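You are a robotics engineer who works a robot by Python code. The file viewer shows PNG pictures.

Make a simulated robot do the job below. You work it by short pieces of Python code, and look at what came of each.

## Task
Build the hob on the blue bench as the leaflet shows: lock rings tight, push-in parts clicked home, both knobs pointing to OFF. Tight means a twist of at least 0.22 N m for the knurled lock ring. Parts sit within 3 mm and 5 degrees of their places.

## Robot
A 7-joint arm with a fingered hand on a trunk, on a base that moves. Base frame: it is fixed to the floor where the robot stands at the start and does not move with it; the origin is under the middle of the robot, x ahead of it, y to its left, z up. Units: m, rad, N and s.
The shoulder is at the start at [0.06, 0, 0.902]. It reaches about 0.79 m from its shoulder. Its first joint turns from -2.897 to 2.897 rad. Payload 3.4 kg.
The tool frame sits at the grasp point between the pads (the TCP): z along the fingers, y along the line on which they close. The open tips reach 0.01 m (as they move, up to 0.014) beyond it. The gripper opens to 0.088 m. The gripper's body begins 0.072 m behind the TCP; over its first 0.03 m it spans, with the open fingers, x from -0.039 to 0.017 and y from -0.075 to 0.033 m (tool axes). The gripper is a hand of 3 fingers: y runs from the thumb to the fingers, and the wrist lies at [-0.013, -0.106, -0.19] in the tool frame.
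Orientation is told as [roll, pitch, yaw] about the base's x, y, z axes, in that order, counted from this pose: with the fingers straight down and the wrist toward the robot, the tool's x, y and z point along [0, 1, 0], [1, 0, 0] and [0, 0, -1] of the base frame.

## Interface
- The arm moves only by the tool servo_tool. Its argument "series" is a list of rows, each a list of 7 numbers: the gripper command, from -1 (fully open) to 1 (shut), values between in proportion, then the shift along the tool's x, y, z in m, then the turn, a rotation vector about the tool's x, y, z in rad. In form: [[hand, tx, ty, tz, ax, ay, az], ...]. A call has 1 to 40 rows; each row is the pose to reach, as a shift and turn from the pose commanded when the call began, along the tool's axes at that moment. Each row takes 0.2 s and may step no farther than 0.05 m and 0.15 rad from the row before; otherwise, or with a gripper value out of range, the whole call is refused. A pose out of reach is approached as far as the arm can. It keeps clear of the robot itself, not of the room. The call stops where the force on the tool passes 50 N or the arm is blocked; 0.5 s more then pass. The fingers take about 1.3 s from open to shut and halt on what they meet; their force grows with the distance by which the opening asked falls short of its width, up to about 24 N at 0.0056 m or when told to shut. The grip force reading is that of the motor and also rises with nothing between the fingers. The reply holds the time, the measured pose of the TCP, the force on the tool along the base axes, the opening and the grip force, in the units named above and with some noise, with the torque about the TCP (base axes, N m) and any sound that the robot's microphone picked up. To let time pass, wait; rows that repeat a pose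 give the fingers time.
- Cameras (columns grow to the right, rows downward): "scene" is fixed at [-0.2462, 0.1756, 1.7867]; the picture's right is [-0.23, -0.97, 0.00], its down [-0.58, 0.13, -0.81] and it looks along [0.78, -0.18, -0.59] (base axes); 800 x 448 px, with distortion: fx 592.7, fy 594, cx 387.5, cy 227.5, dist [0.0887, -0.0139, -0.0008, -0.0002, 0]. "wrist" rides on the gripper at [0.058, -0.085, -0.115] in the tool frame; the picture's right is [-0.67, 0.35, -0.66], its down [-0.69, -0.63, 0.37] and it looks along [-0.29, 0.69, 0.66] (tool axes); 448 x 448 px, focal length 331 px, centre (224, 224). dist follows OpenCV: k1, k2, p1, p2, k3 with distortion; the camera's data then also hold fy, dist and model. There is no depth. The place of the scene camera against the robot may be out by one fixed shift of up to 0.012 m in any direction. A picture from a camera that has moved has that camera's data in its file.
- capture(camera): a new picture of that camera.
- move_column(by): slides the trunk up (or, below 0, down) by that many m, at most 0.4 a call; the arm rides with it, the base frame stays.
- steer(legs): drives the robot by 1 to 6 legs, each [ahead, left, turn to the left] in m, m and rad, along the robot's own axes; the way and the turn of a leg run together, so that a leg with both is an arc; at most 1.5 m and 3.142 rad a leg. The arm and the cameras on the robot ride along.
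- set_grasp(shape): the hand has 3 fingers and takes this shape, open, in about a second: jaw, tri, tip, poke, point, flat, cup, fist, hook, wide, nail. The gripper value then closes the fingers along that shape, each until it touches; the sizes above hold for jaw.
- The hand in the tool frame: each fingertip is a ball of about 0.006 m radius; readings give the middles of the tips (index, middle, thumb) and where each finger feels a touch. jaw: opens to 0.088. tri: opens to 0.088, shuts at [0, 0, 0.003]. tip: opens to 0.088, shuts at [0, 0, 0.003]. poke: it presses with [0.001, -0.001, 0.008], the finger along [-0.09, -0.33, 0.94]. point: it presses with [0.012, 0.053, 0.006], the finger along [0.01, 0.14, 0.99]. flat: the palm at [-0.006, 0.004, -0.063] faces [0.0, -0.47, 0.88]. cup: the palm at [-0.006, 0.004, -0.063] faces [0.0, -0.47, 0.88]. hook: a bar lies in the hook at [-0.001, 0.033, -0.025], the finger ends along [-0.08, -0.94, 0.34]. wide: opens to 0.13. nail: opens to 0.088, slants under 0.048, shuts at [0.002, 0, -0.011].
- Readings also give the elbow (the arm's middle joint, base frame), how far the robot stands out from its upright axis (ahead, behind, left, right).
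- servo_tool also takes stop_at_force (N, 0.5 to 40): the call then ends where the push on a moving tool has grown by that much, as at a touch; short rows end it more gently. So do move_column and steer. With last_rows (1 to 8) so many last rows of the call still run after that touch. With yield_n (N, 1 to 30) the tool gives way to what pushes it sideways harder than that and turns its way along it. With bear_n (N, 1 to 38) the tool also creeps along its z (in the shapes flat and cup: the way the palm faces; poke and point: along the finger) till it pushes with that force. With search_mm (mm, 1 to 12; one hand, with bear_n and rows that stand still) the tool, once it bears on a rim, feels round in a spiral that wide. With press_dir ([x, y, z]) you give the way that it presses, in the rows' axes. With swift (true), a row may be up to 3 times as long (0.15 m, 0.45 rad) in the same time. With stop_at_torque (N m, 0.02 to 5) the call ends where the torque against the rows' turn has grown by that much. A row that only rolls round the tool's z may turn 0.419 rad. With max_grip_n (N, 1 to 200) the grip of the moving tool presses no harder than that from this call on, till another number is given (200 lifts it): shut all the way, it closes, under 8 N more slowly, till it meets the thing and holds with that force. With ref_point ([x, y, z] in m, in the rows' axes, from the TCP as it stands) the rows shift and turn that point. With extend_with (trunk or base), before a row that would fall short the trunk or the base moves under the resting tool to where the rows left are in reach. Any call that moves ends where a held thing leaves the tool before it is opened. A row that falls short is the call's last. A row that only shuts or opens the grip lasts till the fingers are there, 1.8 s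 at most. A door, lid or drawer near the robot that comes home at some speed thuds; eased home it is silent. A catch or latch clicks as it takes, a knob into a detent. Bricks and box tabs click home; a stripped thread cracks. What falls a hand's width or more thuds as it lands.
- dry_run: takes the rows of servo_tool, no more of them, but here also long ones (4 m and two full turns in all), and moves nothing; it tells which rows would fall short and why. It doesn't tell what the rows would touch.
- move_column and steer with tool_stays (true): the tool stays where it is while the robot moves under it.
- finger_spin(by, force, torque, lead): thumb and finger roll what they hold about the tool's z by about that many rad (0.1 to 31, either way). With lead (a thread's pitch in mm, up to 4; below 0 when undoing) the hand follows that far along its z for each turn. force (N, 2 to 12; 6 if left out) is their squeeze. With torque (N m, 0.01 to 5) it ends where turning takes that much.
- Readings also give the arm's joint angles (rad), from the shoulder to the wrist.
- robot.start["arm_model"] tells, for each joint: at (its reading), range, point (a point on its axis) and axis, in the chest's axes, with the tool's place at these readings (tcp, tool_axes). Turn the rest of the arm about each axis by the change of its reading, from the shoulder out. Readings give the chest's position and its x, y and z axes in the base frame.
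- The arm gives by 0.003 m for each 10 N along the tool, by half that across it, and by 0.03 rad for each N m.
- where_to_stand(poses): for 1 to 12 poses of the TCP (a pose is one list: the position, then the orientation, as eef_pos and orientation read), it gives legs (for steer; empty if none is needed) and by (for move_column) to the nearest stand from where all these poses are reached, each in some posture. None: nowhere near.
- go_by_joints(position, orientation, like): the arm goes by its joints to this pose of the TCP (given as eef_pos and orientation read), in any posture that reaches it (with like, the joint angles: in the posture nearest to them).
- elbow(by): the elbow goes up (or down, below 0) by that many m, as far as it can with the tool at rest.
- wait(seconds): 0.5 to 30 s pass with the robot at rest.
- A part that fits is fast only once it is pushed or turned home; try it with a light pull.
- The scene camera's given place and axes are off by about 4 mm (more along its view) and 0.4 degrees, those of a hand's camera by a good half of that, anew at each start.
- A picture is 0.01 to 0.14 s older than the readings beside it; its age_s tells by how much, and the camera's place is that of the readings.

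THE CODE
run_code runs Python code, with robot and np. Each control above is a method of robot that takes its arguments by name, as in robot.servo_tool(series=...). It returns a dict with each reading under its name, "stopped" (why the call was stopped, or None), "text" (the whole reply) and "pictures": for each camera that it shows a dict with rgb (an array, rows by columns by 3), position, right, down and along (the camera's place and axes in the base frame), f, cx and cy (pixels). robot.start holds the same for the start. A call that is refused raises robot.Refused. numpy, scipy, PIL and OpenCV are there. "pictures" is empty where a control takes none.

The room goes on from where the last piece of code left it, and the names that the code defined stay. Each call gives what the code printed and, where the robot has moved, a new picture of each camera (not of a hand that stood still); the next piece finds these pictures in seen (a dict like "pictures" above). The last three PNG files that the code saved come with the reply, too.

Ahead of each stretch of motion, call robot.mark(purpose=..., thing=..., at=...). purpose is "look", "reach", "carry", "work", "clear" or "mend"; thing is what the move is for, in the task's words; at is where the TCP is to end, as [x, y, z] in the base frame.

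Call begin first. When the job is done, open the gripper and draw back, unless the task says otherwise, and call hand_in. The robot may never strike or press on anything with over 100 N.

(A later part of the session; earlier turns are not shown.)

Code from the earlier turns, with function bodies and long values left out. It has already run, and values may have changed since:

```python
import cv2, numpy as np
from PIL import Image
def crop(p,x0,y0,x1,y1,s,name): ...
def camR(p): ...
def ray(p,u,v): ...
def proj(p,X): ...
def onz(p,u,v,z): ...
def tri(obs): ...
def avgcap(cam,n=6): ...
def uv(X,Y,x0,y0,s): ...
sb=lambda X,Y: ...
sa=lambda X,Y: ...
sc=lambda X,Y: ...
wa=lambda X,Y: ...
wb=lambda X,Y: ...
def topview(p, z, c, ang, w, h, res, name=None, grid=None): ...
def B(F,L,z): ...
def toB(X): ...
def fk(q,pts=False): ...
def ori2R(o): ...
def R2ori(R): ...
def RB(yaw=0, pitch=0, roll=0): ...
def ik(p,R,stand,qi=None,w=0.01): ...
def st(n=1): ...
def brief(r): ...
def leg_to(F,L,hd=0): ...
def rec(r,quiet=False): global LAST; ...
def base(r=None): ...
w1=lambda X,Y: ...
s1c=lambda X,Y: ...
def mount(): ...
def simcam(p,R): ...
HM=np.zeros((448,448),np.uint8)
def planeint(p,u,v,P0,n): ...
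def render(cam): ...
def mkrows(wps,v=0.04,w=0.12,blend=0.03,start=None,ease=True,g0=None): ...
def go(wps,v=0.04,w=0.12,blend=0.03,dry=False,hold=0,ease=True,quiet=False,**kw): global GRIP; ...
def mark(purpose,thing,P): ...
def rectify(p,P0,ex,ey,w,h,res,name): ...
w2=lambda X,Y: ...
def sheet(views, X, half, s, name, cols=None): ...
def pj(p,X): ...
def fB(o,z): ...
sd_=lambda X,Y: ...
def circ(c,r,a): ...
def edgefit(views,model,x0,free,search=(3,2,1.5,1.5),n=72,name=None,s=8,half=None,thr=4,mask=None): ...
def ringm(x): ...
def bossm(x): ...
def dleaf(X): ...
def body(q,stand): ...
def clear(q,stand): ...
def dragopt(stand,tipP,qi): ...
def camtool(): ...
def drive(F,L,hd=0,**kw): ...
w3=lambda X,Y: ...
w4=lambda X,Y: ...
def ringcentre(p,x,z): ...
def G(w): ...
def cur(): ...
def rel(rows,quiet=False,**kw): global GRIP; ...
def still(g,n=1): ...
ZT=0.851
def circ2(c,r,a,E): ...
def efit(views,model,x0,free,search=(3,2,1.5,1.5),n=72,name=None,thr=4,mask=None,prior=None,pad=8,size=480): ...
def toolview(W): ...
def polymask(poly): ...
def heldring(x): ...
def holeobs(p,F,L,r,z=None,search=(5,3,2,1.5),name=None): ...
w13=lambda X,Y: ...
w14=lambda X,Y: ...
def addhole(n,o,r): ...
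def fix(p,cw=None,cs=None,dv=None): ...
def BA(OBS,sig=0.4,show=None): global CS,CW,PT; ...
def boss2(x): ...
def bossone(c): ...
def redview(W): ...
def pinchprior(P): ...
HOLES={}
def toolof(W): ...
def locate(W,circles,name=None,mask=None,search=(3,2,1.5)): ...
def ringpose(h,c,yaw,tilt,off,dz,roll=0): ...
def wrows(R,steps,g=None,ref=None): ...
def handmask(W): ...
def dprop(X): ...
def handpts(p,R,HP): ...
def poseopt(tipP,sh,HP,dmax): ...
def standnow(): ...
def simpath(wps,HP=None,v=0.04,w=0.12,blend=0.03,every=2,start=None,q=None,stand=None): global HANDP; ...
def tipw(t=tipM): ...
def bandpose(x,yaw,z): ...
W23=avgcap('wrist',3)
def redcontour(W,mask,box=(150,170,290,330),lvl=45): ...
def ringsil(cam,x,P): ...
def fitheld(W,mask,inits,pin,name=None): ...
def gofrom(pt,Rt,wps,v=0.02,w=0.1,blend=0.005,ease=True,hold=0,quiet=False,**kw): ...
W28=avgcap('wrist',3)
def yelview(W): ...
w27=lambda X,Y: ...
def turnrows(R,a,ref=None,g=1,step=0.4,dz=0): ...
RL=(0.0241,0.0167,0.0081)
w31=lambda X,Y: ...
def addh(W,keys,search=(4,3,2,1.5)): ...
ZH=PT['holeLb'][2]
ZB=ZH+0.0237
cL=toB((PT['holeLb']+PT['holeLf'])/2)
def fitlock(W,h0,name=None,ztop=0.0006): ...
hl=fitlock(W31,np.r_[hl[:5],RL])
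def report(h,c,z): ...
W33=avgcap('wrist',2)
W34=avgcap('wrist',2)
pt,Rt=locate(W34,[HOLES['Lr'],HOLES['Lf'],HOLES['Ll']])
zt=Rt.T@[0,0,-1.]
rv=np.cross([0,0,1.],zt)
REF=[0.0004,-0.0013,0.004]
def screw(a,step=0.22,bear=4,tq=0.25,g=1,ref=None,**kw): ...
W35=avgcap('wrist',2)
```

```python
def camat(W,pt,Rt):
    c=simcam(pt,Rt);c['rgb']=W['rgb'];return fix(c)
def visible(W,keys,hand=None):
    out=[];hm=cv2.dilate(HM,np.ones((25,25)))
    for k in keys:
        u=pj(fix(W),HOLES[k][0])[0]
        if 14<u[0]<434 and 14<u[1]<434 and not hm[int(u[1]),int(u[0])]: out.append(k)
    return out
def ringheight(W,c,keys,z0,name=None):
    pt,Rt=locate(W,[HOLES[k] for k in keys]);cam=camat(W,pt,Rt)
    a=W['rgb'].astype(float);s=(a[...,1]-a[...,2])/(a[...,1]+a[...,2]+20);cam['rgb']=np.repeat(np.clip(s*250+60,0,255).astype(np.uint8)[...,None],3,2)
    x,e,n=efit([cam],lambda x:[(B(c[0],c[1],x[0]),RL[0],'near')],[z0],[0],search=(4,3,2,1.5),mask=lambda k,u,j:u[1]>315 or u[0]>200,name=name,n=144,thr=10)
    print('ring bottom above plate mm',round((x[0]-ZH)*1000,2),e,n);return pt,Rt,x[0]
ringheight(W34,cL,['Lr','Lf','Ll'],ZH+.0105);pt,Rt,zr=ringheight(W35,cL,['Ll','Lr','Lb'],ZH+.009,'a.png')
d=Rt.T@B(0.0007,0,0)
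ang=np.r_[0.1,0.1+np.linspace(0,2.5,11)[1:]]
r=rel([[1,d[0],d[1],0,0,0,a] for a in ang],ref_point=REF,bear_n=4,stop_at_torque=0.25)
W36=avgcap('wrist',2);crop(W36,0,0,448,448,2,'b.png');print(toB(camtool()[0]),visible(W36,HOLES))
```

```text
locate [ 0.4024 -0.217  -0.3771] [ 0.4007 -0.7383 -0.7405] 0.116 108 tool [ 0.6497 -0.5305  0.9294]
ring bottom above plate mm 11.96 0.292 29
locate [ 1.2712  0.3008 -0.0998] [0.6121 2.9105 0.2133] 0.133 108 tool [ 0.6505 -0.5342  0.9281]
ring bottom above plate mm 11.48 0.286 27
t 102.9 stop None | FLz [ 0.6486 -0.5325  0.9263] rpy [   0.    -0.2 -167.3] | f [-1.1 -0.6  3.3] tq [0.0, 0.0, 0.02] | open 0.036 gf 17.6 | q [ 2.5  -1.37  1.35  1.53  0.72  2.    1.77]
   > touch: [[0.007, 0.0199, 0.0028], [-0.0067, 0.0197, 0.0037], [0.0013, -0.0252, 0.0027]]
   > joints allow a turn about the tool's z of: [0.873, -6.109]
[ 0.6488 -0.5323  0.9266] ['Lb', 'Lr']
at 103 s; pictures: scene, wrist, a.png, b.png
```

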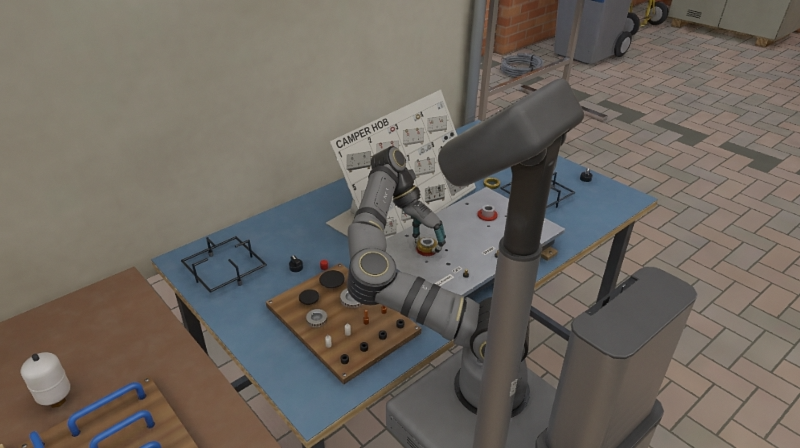

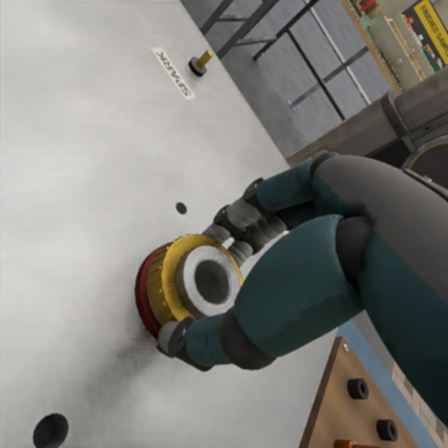

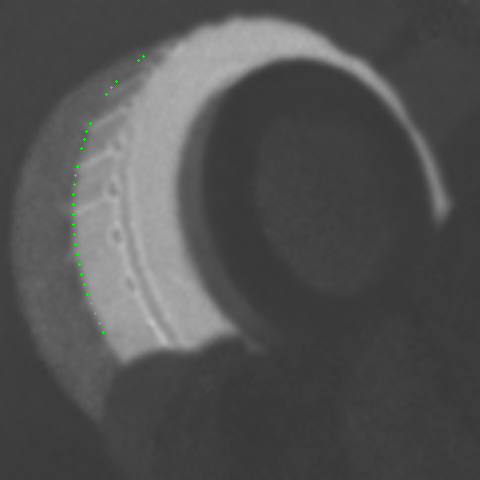

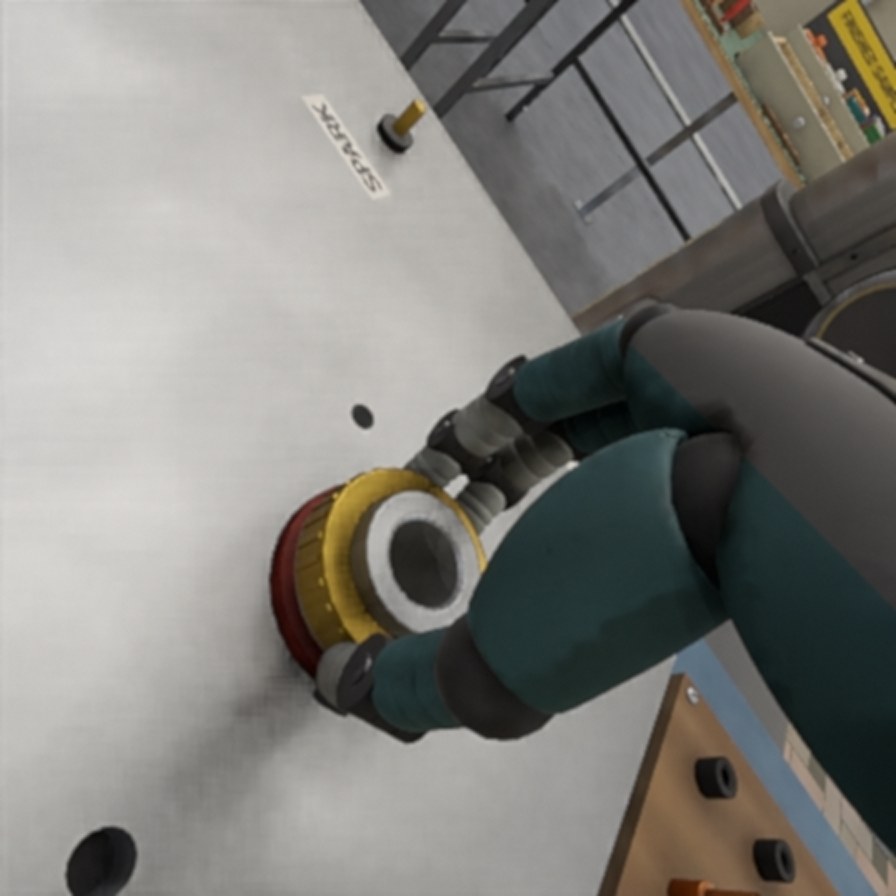

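```python
pt,Rt,zr=ringheight(W36,cL,['Lr','Lb'],ZH+.008,'a.png')
def unwind(a,g,step=0.4,dz=0):
    n=int(np.ceil(a/step))+1;t=np.linspace(0,1,n+2)[1:];w=np.minimum(1,np.minimum(np.arange(1,n+2),np.arange(n+1,0,-1))/2.0);s=np.cumsum(w)/w.sum()
    return rel([[g,0,0,0,0,0,0]]+[[g,0,0,dz*x,0,0,-a*x] for x in s],ref_point=REF)
r=unwind(5.0,G(0.062));print(r['fingertips'])
W37=avgcap('wrist',2);crop(W37,90,200,260,380,6,'b.png')
pt,Rt,zr=ringheight(W37,cL,['Lr','Lf','Ll'],zr)
```

```text
locate [ 0.4551 -1.3339 -0.8121] [ 0.2093 -0.7516 -0.8338] 0.132 61 tool [ 0.6482 -0.5311  0.9275]
ring bottom above plate mm 10.58 0.298 31
t 107.9 stop None | FLz [ 0.6494 -0.532   0.927 ] rpy [ -0.4  -0.6 119.8] | f [-0.1 -0.3 -0.3] tq [0.01, 0.03, 0.0] | open 0.0625 gf 0.0 | q [ 0.79  0.5   0.38  1.48  0.2   1.73 -2.52]
   > joints allow a turn about the tool's z of: [5.934, -1.047]
[[0.0084, 0.0362, 0.0037], [-0.0077, 0.0368, 0.003], [-0.0002, -0.0378, 0.0029]]
locate [-0.1917 -0.0916 -0.8044] [ 0.2644 -0.6102 -0.7002] 0.193 108 tool [ 0.6498 -0.5309  0.9269]
ring bottom above plate mm 10.82 0.2 27
at 108 s; pictures: scene, wrist, a.png, b.png
```

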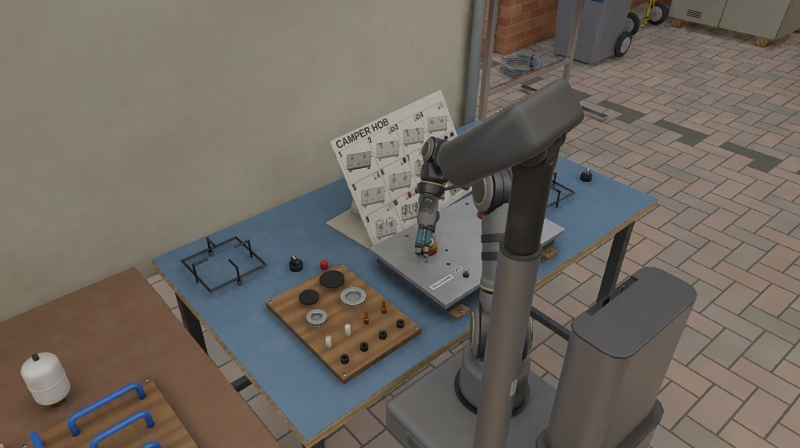

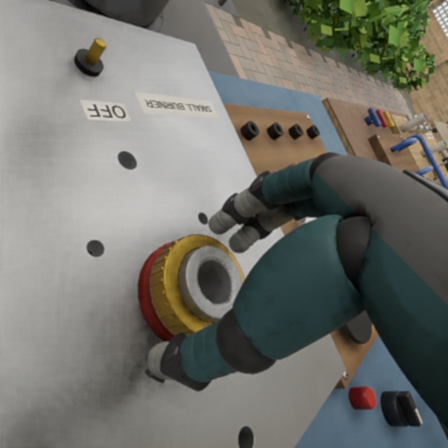

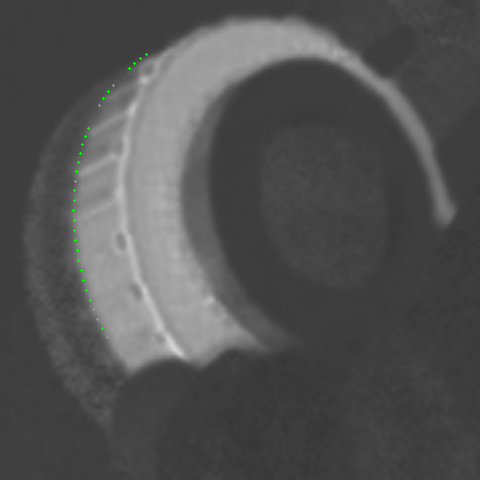

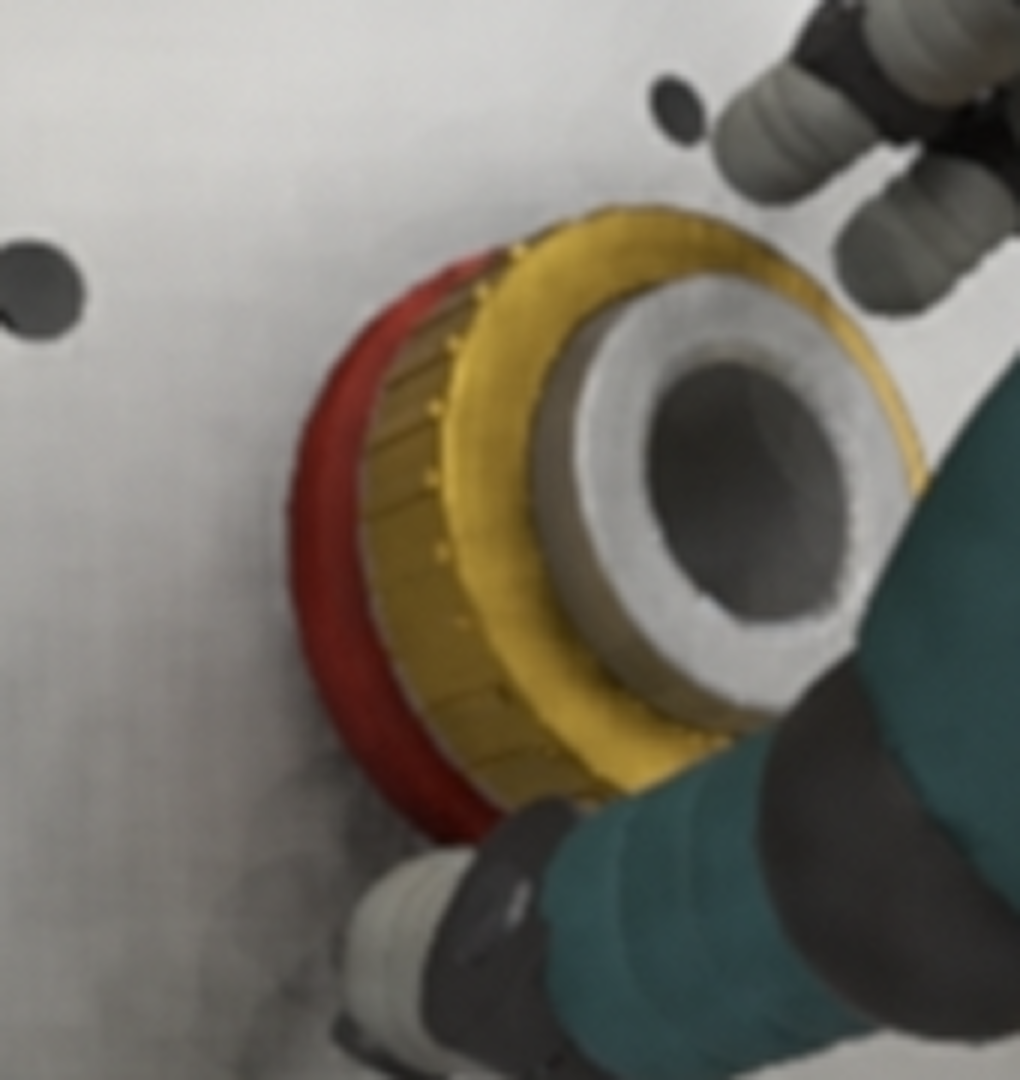

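```python
def overlay(cam,circles,box,s,name):
    x0,y0,x1,y1=box;im=cv2.resize(cam['rgb'][y0:y1,x0:x1],None,fx=s,fy=s,interpolation=cv2.INTER_CUBIC)
    for c,r_,col in circles:
        for u in pj(cam,circ(c,r_,np.linspace(0,2*np.pi,100))): cv2.circle(im,(int((u[0]-x0+.5)*s),int((u[1]-y0+.5)*s)),1,col,-1)
    Image.fromarray(im).save(name)
for W,nm,keys in ((W37,'a.png',['Lr','Lf','Ll']),(W34,'b.png',['Lr','Lf','Ll'])):
    pt_,Rt_=locate(W,[HOLES[k] for k in keys]);cam=camat(W,pt_,Rt_);c=cL
    msk=lambda k,u,j:u[1]>315 or u[0]>228
    print('boss',efit([cam],lambda x:[(B(c[0]+x[1],c[1]+x[2],x[0]),.016,'all')],[ZB,0,0],[1,2],mask=msk))
    print('ring top at boss',efit([cam],lambda x:[(B(c[0],c[1],x[0]),.0163,'near')],[ZH+.018],[0],mask=msk,search=(2,1.5))[0]-ZH)
    print('ring top far',efit([cam],lambda x:[(B(c[0],c[1],x[0]),.0238,'far')],[ZH+.018],[0],mask=msk,search=(2,1.5))[0]-ZH)
    overlay(cam,[(B(c[0],c[1],ZH),.0256,(0,255,255)),(B(c[0],c[1],ZH+.0034),.0256,(0,0,255)),(B(c[0],c[1],ZH+.0108),.0241,(0,255,0)),(B(c[0],c[1],ZH+.0189),.0241,(255,255,255)),(B(c[0],c[1],ZB),.016,(255,0,255))],(125,220,260,350),8,nm)
```

```text
locate [-0.1917 -0.0916 -0.8044] [ 0.2644 -0.6102 -0.7002] 0.193 108 tool [ 0.6498 -0.5309  0.9269]
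boss (array([ 0.9339, -0.0001,  0.0002]), 0.199, 39)
ring top at boss [0.0181]
ring top far [0.0187]
locate [ 0.4024 -0.217  -0.3771] [ 0.4007 -0.7383 -0.7405] 0.116 108 tool [ 0.6497 -0.5305  0.9294]
boss (array([ 0.9339, -0.    ,  0.0001]), 0.202, 40)
ring top at boss [0.0192]
ring top far [0.0195]
at 108 s; pictures: a.png, b.png
```

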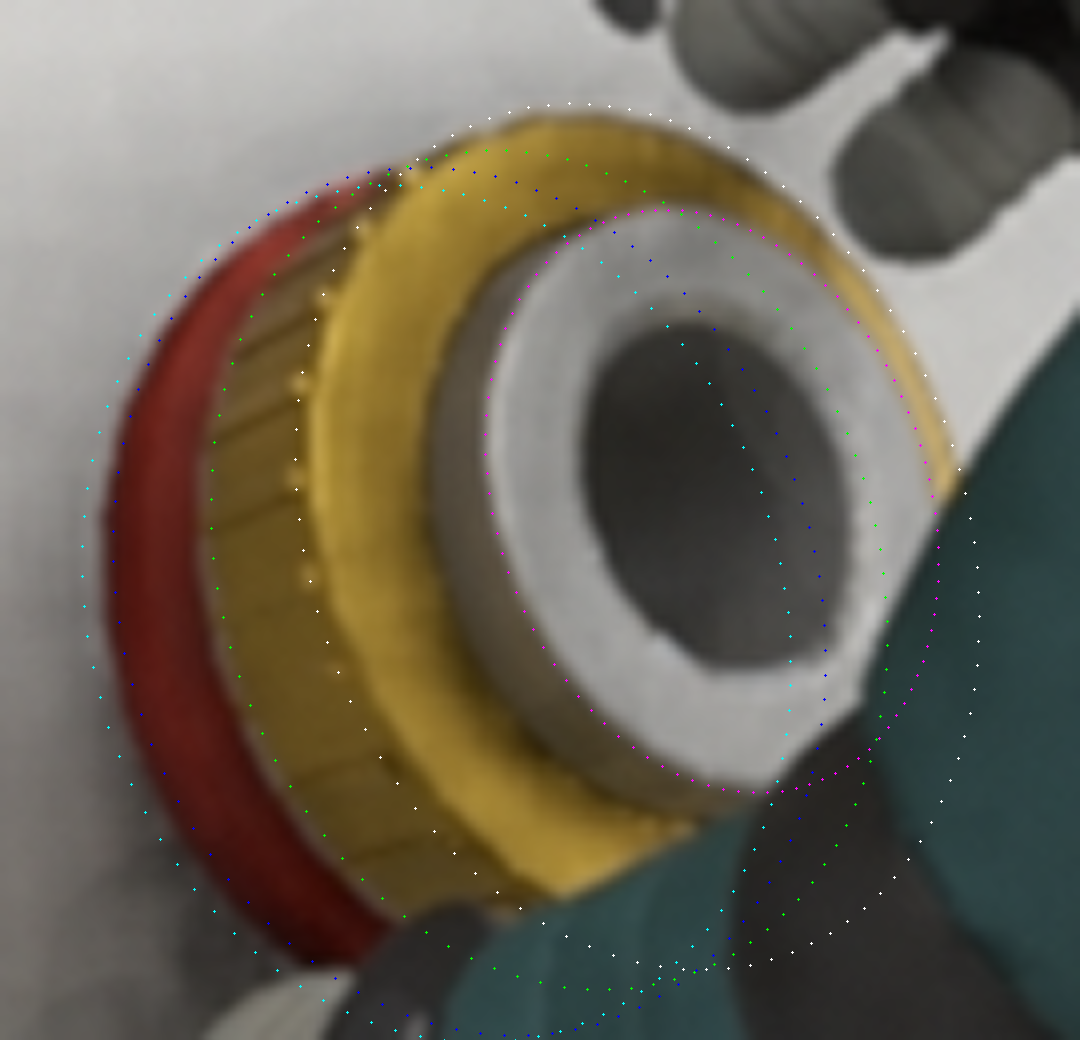

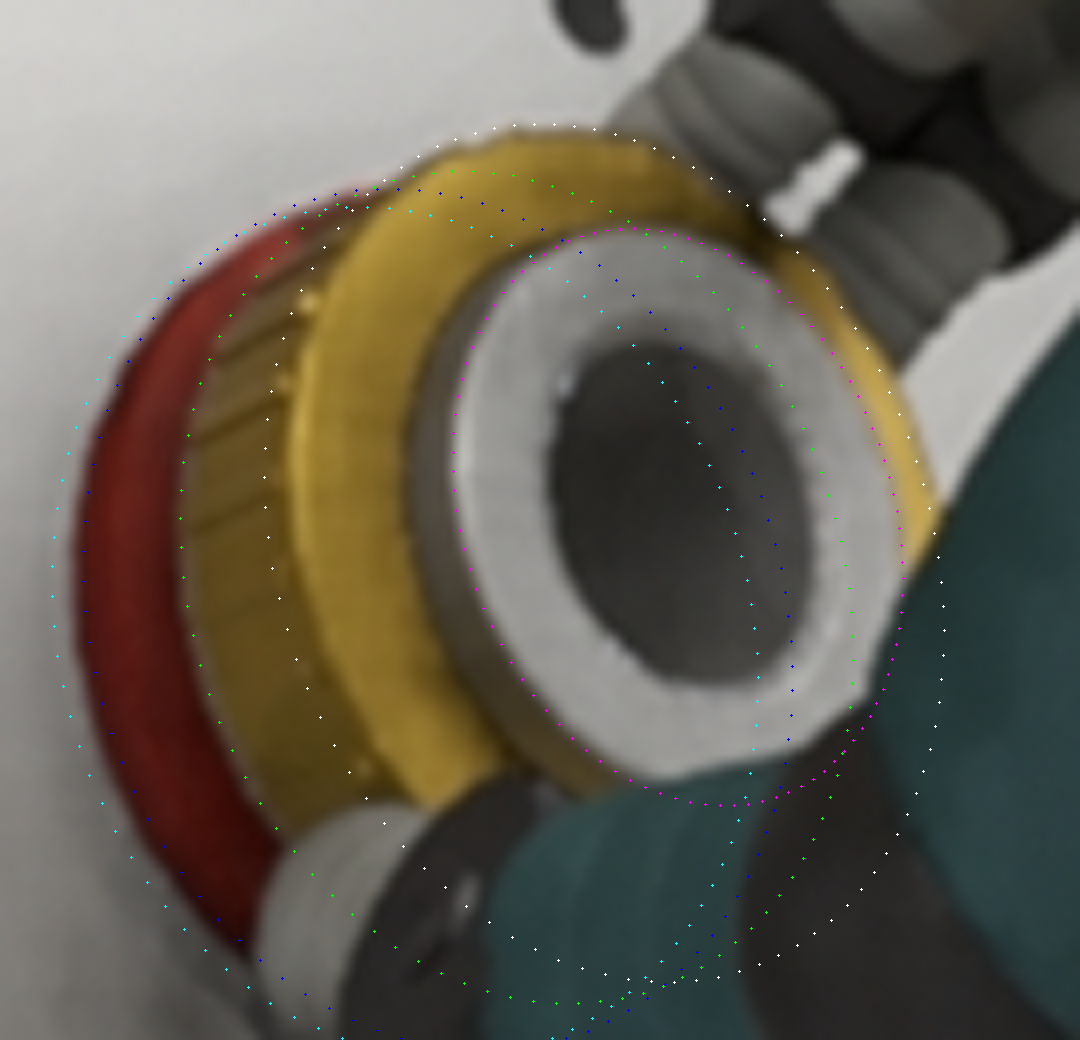

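```python
r=rec(robot.set_grasp(shape='tip'));GRIP=-1
r=gofrom(pt,Rt,[(B(cL[0],cL[1],0.9288),RB(120),G(0.058))],hold=1);print(r['fingertips'])
r=rec(robot.finger_spin(by=12,lead=1.5,force=6,torque=0.28));print(r['fingertips'])
W38=avgcap('wrist',3)
def ringtop(W,c,z0,name=None,keys=None):
    pt_,Rt_=locate(W,[HOLES[k] for k in (keys or visible(W,HOLES))]);cam=camat(W,pt_,Rt_);msk=lambda k,u,j:u[1]>315 or u[0]>228
    z=efit([cam],lambda x:[(B(c[0],c[1],x[0]),.0163,'near')],[ZH+z0],[0],mask=msk,search=(3,2,1.5))[0][0]
    print('ring top above plate, mm',round((z-ZH)*1000,2))
    if name: overlay(cam,[(B(c[0],c[1],ZH+.0034),.025,(0,0,255)),(B(c[0],c[1],z),.0163,(0,255,0)),(B(c[0],c[1],z),.0232,(255,255,255)),(B(c[0],c[1],ZB),.016,(255,0,255))],(120,210,270,360),7,name)
    return pt_,Rt_,z-ZH
pt,Rt,zr=ringtop(W38,cL,.0155,'a.png')
```

```text
t 108.8 stop None | FLz [ 0.6506 -0.5328  0.926 ] rpy [ -0.1  -0.5 119.5] | f [-0.2  0.2 -0.3] tq [0.0, -0.03, -0.01] | open 0.087 gf 0.0 | q [ 0.79  0.5   0.38  1.48  0.2   1.73 -2.51]
t 109.8 stop None | FLz [ 0.6499 -0.532   0.9299] rpy [  0.2   0.2 119.6] | f [ 0.2 -0.1  0.2] tq [-0.01, -0.01, -0.02] | open 0.0565 gf 0.1 | q [ 0.79  0.49  0.38  1.47  0.2   1.73 -2.51]
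   > joints allow a turn about the tool's z of: [5.934, -1.047]
[[0.0001, 0.0315, 0.0036], [-0.0074, -0.0031, -0.0398], [-0.0001, -0.0346, 0.0033]]
t 170.0 stop the twist at the wrist rose to the torque asked for | FLz [ 0.6489 -0.5315  0.927 ] rpy [ 0.2  0.2 83.4] | f [ 0.9  0.4 -0.9] tq [-0.01, 0.01, 0.0] | open 0.049 gf 0.1 | q [ 0.87  0.32  0.3   1.7   0.48  1.46 -2.17]
   > mean force: [0.25, -0.03, 0.28]
   > fingers rolled: 11.851
   > strokes: 22
   > stopped: the twist at the wrist rose to the torque asked for
[[0.0005, 0.031, 0.0024], [-0.0074, -0.0031, -0.0398], [-0.0003, -0.0313, 0.0018]]
locate [ 0.0728  0.0481 -0.2551] [-0.5405  0.6021  0.0332] 0.107 108 tool [ 0.6497 -0.5312  0.926 ]
ring top above plate, mm 15.86
at 170 s; pictures: scene, wrist, a.png
```

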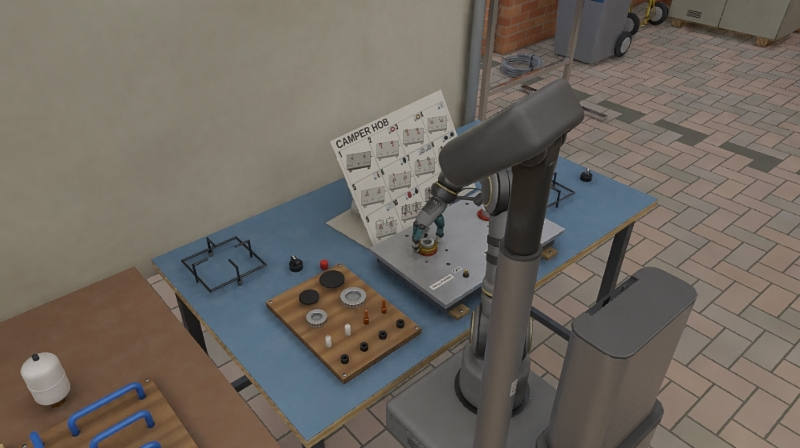

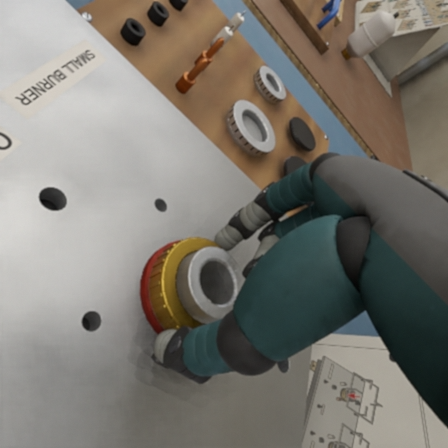

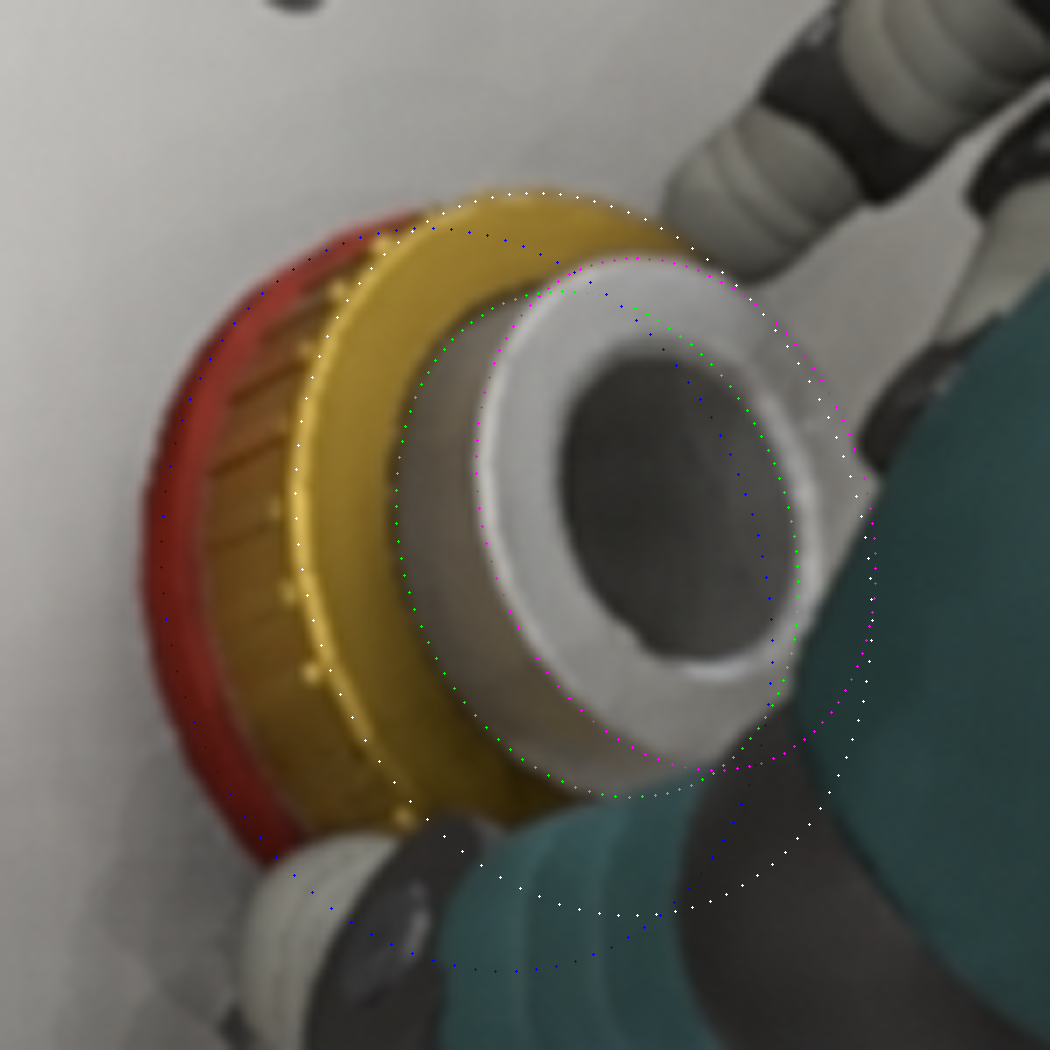

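```python
cam=camat(W38,pt,Rt);c=cL
overlay(cam,[(B(c[0],c[1],ZH),.025,(0,255,255)),(B(c[0],c[1],ZH+.004),.025,(0,0,255)),(B(c[0],c[1],ZH+zr-.010),.0235,(0,255,0)),(B(c[0],c[1],ZH+zr-.012),.0235,(255,255,0)),(B(c[0],c[1],ZH+zr),.0235,(255,255,255))],(130,225,210,345),10,'a.png')
cam=fix(W28);overlay(cam,[(B(.8092,-.1454,ZT),.0165,(0,255,255)),(B(.8092,-.1454,ZT),.0235,(0,255,255)),(B(.8092,-.1454,ZT+.010),.0165,(0,255,0)),(B(.8092,-.1454,ZT+.010),.0235,(0,255,0))],(105,252,210,357),9,'b.png')
crop(W23,370,350,448,448,10,'c.png')
```

```text
at 170 s; pictures: a.png, b.png, c.png
```

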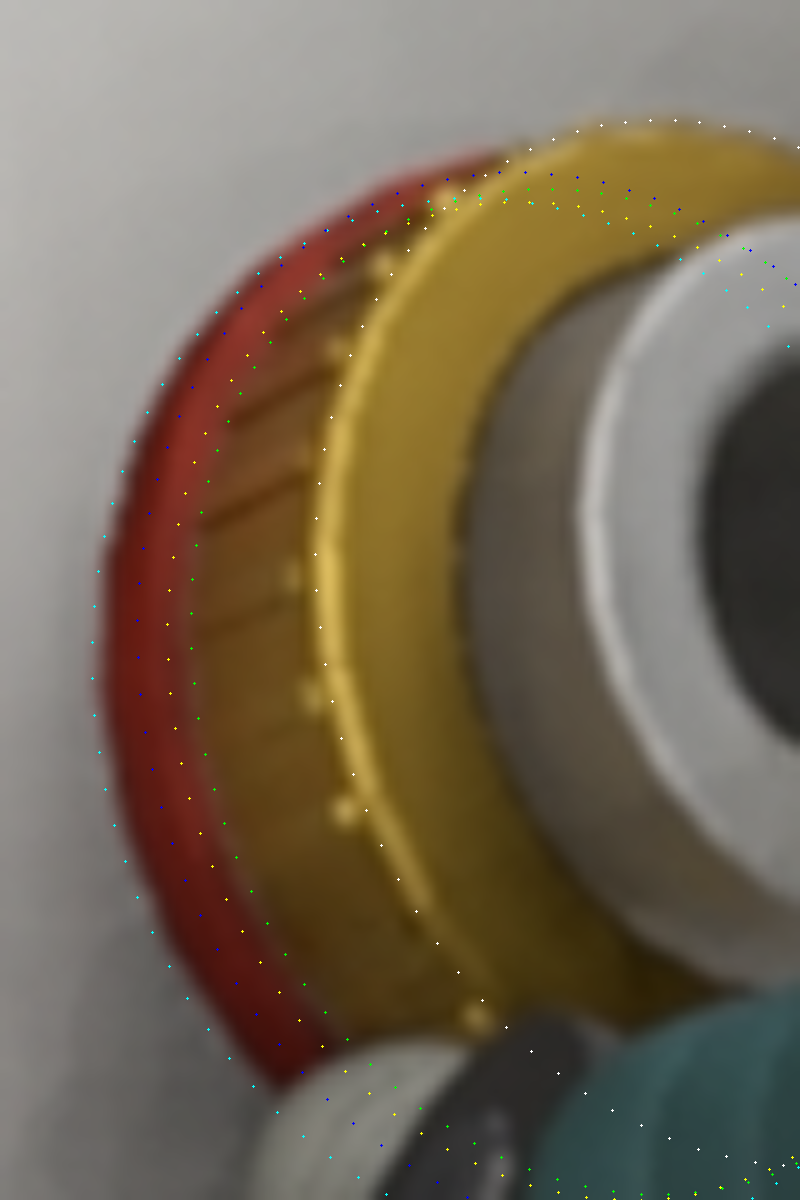

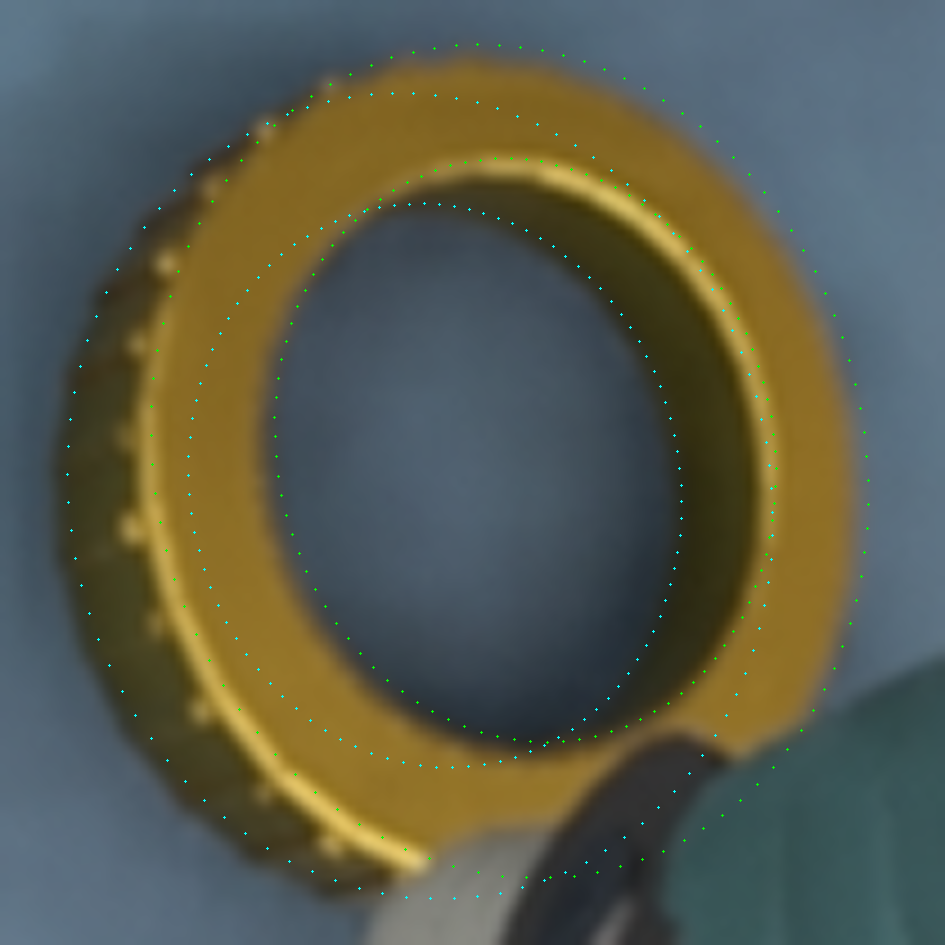

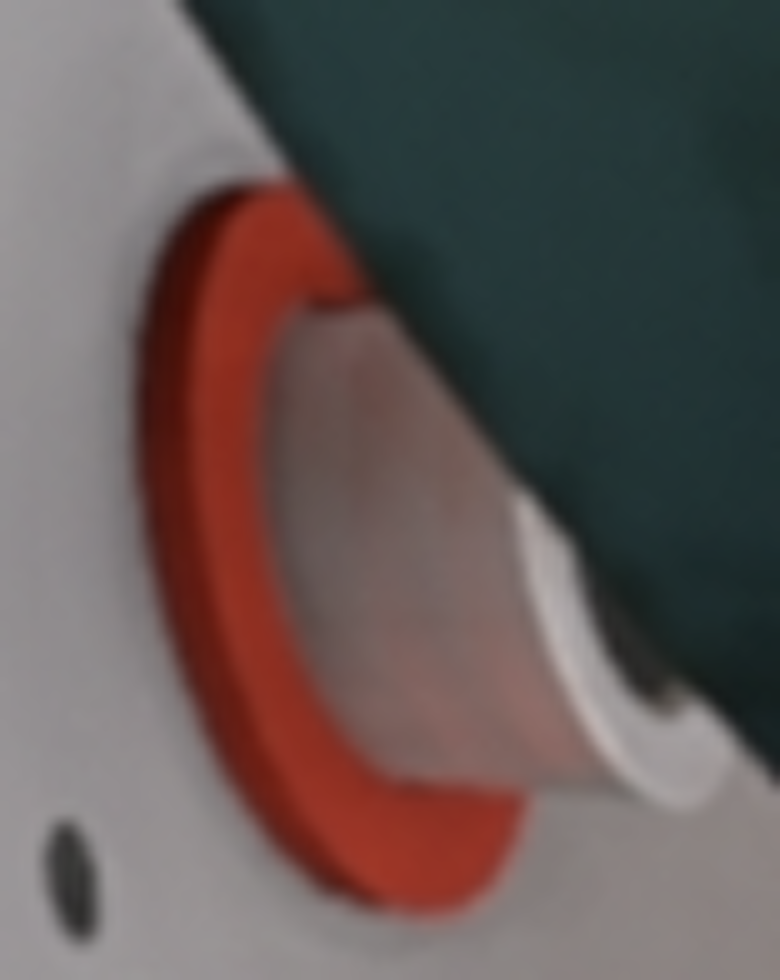

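```python
RL=(0.0238,0.0166,0.010);RG=(0.0252,0.0168,0.0042)
r=rec(robot.set_grasp(shape='tri'));GRIP=-1
r=rel(still(1,2),max_grip_n=20);print(r['fingertips'])
r=screw(4.2,step=0.15,bear=2,tq=0.3)
W39=avgcap('wrist',3);print(visible(W39,HOLES));pt,Rt,zr=ringtop(W39,cL,.0155,'a.png')
```

```text
t 170.9 stop None | FLz [ 0.6479 -0.535   0.9355] rpy [-0.6 -0.2 83.1] | f [-0.4 -9.4 26.9] tq [0.44, -0.09, -0.07] | open 0.0694 gf 0.1 | q [ 0.88  0.31  0.3   1.69  0.48  1.48 -2.16]
   > touch: [-, [-0.0084, 0.014, 0.003], -]
t 173.0 stop None | FLz [ 0.6498 -0.5347  0.9256] rpy [ 0.2  0.2 83.4] | f [ 0.1 -4.7  0.4] tq [0.03, -0.02, 0.08] | open 0.0485 gf 19.8 | q [ 0.87  0.33  0.3   1.7   0.47  1.46 -2.17]
   > mean force: [0.94, -1.64, 2.04]
   > touch: [-, [-0.0071, 0.0227, 0.0025], [0.0002, -0.0219, 0.0015]]
   > joints allow a turn about the tool's z of: [5.236, -1.745]
[[0.0065, 0.0315, 0.0058], [-0.0083, 0.0259, 0.0025], [-0.0001, -0.0249, 0.0019]]
t 175.6 stop stopped in row 7: the torque grew by the amount asked; the commanded pose is now the measured one | FLz [ 0.6535 -0.5395  0.9245] rpy [-0.5  0.1 42.7] | f [  4.7 -13.2   1.4] tq [0.03, -0.03, 0.27] | open 0.0431 gf 20.3 | q [ 0.9   0.08  0.22  2.01  0.72  1.07 -1.79]
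   > touch: [[0.0059, 0.0275, 0.0091], [-0.0058, 0.0214, 0.0035], [0.0001, -0.0191, 0.0016]]
   > joints allow a turn about the tool's z of: [4.538, -2.443]
   > stopped in row 7: the torque grew by the amount asked; the commanded pose is now the measured one
['Ll']
locate [-0.2277 -1.8823  1.7522] [-0.0607 -0.2241 -0.1648] 0.1 36 tool [ 0.6546 -0.5389  0.9229]
ring top above plate, mm 15.49
at 176 s; pictures: scene, wrist, a.png
```

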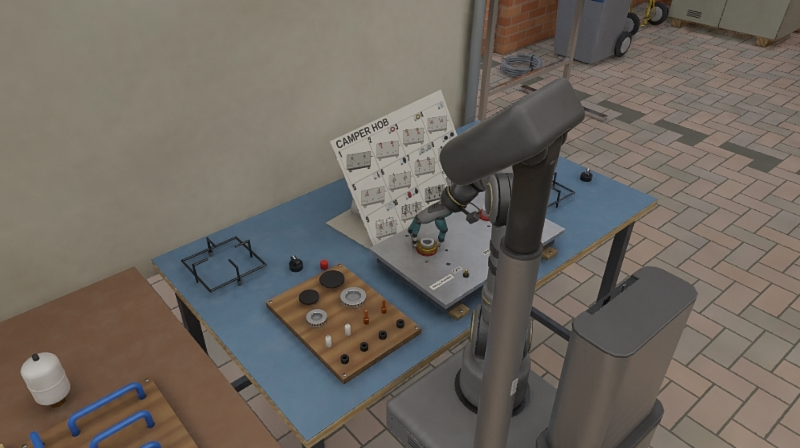

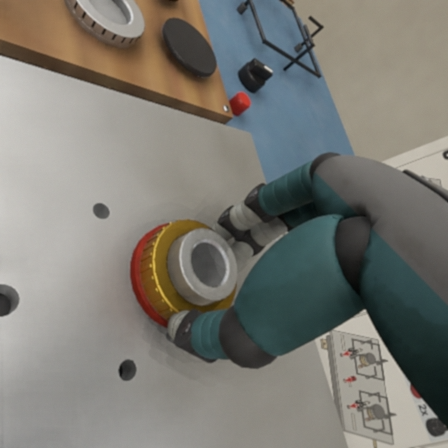

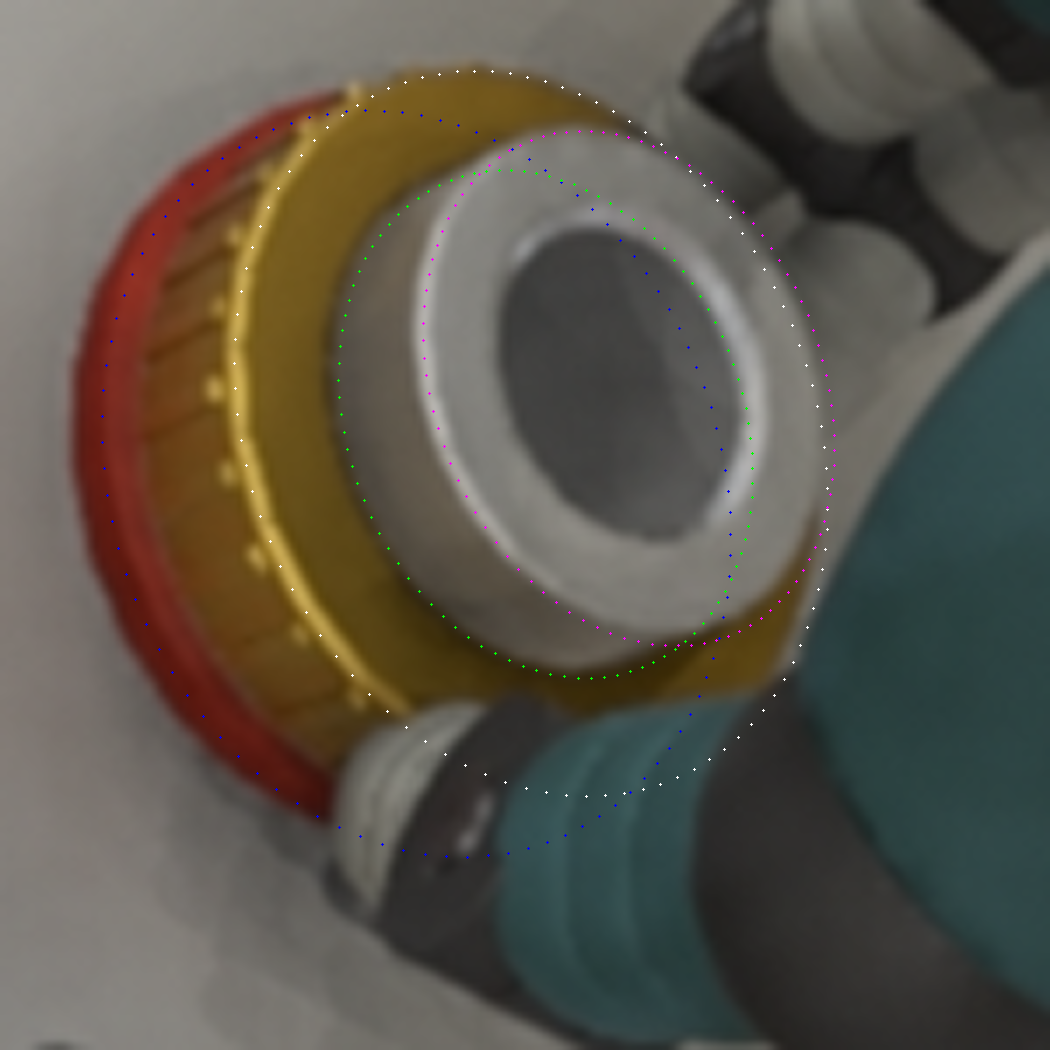

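```python
mark('mend','lock ring',B(cL[0],cL[1],0.926))
def bosscirc(c): return (B(c[0],c[1],ZB),.016)
mhand=lambda k,u,j: HM[int(u[1]),int(u[0])]>0
p,R=camtool()
r=rel([[G(0.064),0,0,0,0,0,0],[G(0.064),0,0,0,0,0,0]])
W40=avgcap('wrist',2);pt,Rt=locate(W40,[HOLES['Ll'],HOLES['Lr'],bosscirc(cL)],mask=mhand,name='b.png',search=(5,3,2,1.5))
Rg=RB(60);r=gofrom(pt,Rt,[(B(cL[0],cL[1],0.9262)+Rg[:,1]*0.001,Rg)],hold=1);print(r['fingertips'])
W41=avgcap('wrist',2);pt,Rt=locate(W41,[HOLES['Ll'],HOLES['Lr'],HOLES['Lf'],bosscirc(cL)],mask=mhand);crop(W41,120,200,270,380,6,'a.png')
print(Rt.T@(B(cL[0],cL[1],ZH+.0155)-pt))
```

```text
t 177.8 stop None | FLz [ 0.6519 -0.5392  0.9246] rpy [-0.5  0.1 42.7] | f [-0.2 -0.1 -0.6] tq [0.02, 0.01, 0.0] | open 0.067 gf 0.0 | q [ 0.9   0.08  0.22  2.01  0.72  1.07 -1.79]
   > mean force: [2.49, -1.73, -0.27]
   > joints allow a turn about the tool's z of: [4.538, -2.443]
locate [-1.1647  0.9933 -0.1371] [-0.2563 -1.0083  0.6571] 0.199 99 tool [ 0.6531 -0.5382  0.9254]
t 179.4 stop None | FLz [ 0.6472 -0.5255  0.925 ] rpy [ 0.3  0.1 60. ] | f [-0.9 -0.3  1. ] tq [0.0, 0.0, 0.03] | open 0.0639 gf 0.0 | q [ 0.88  0.17  0.24  1.9   0.64  1.25 -1.95]
   > joints allow a turn about the tool's z of: [4.887, -2.094]
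[[0.0072, 0.0386, 0.0036], [-0.007, 0.038, 0.0046], [0.0005, -0.0396, 0.0028]]
locate [-0.5619  0.2056 -0.4835] [-0.5942 -0.0222  0.7222] 0.189 128 tool [ 0.6487 -0.527   0.9259]
[-0.0035 -0.0041  0.0002]
at 179 s; pictures: scene, wrist, b.png, a.png
```

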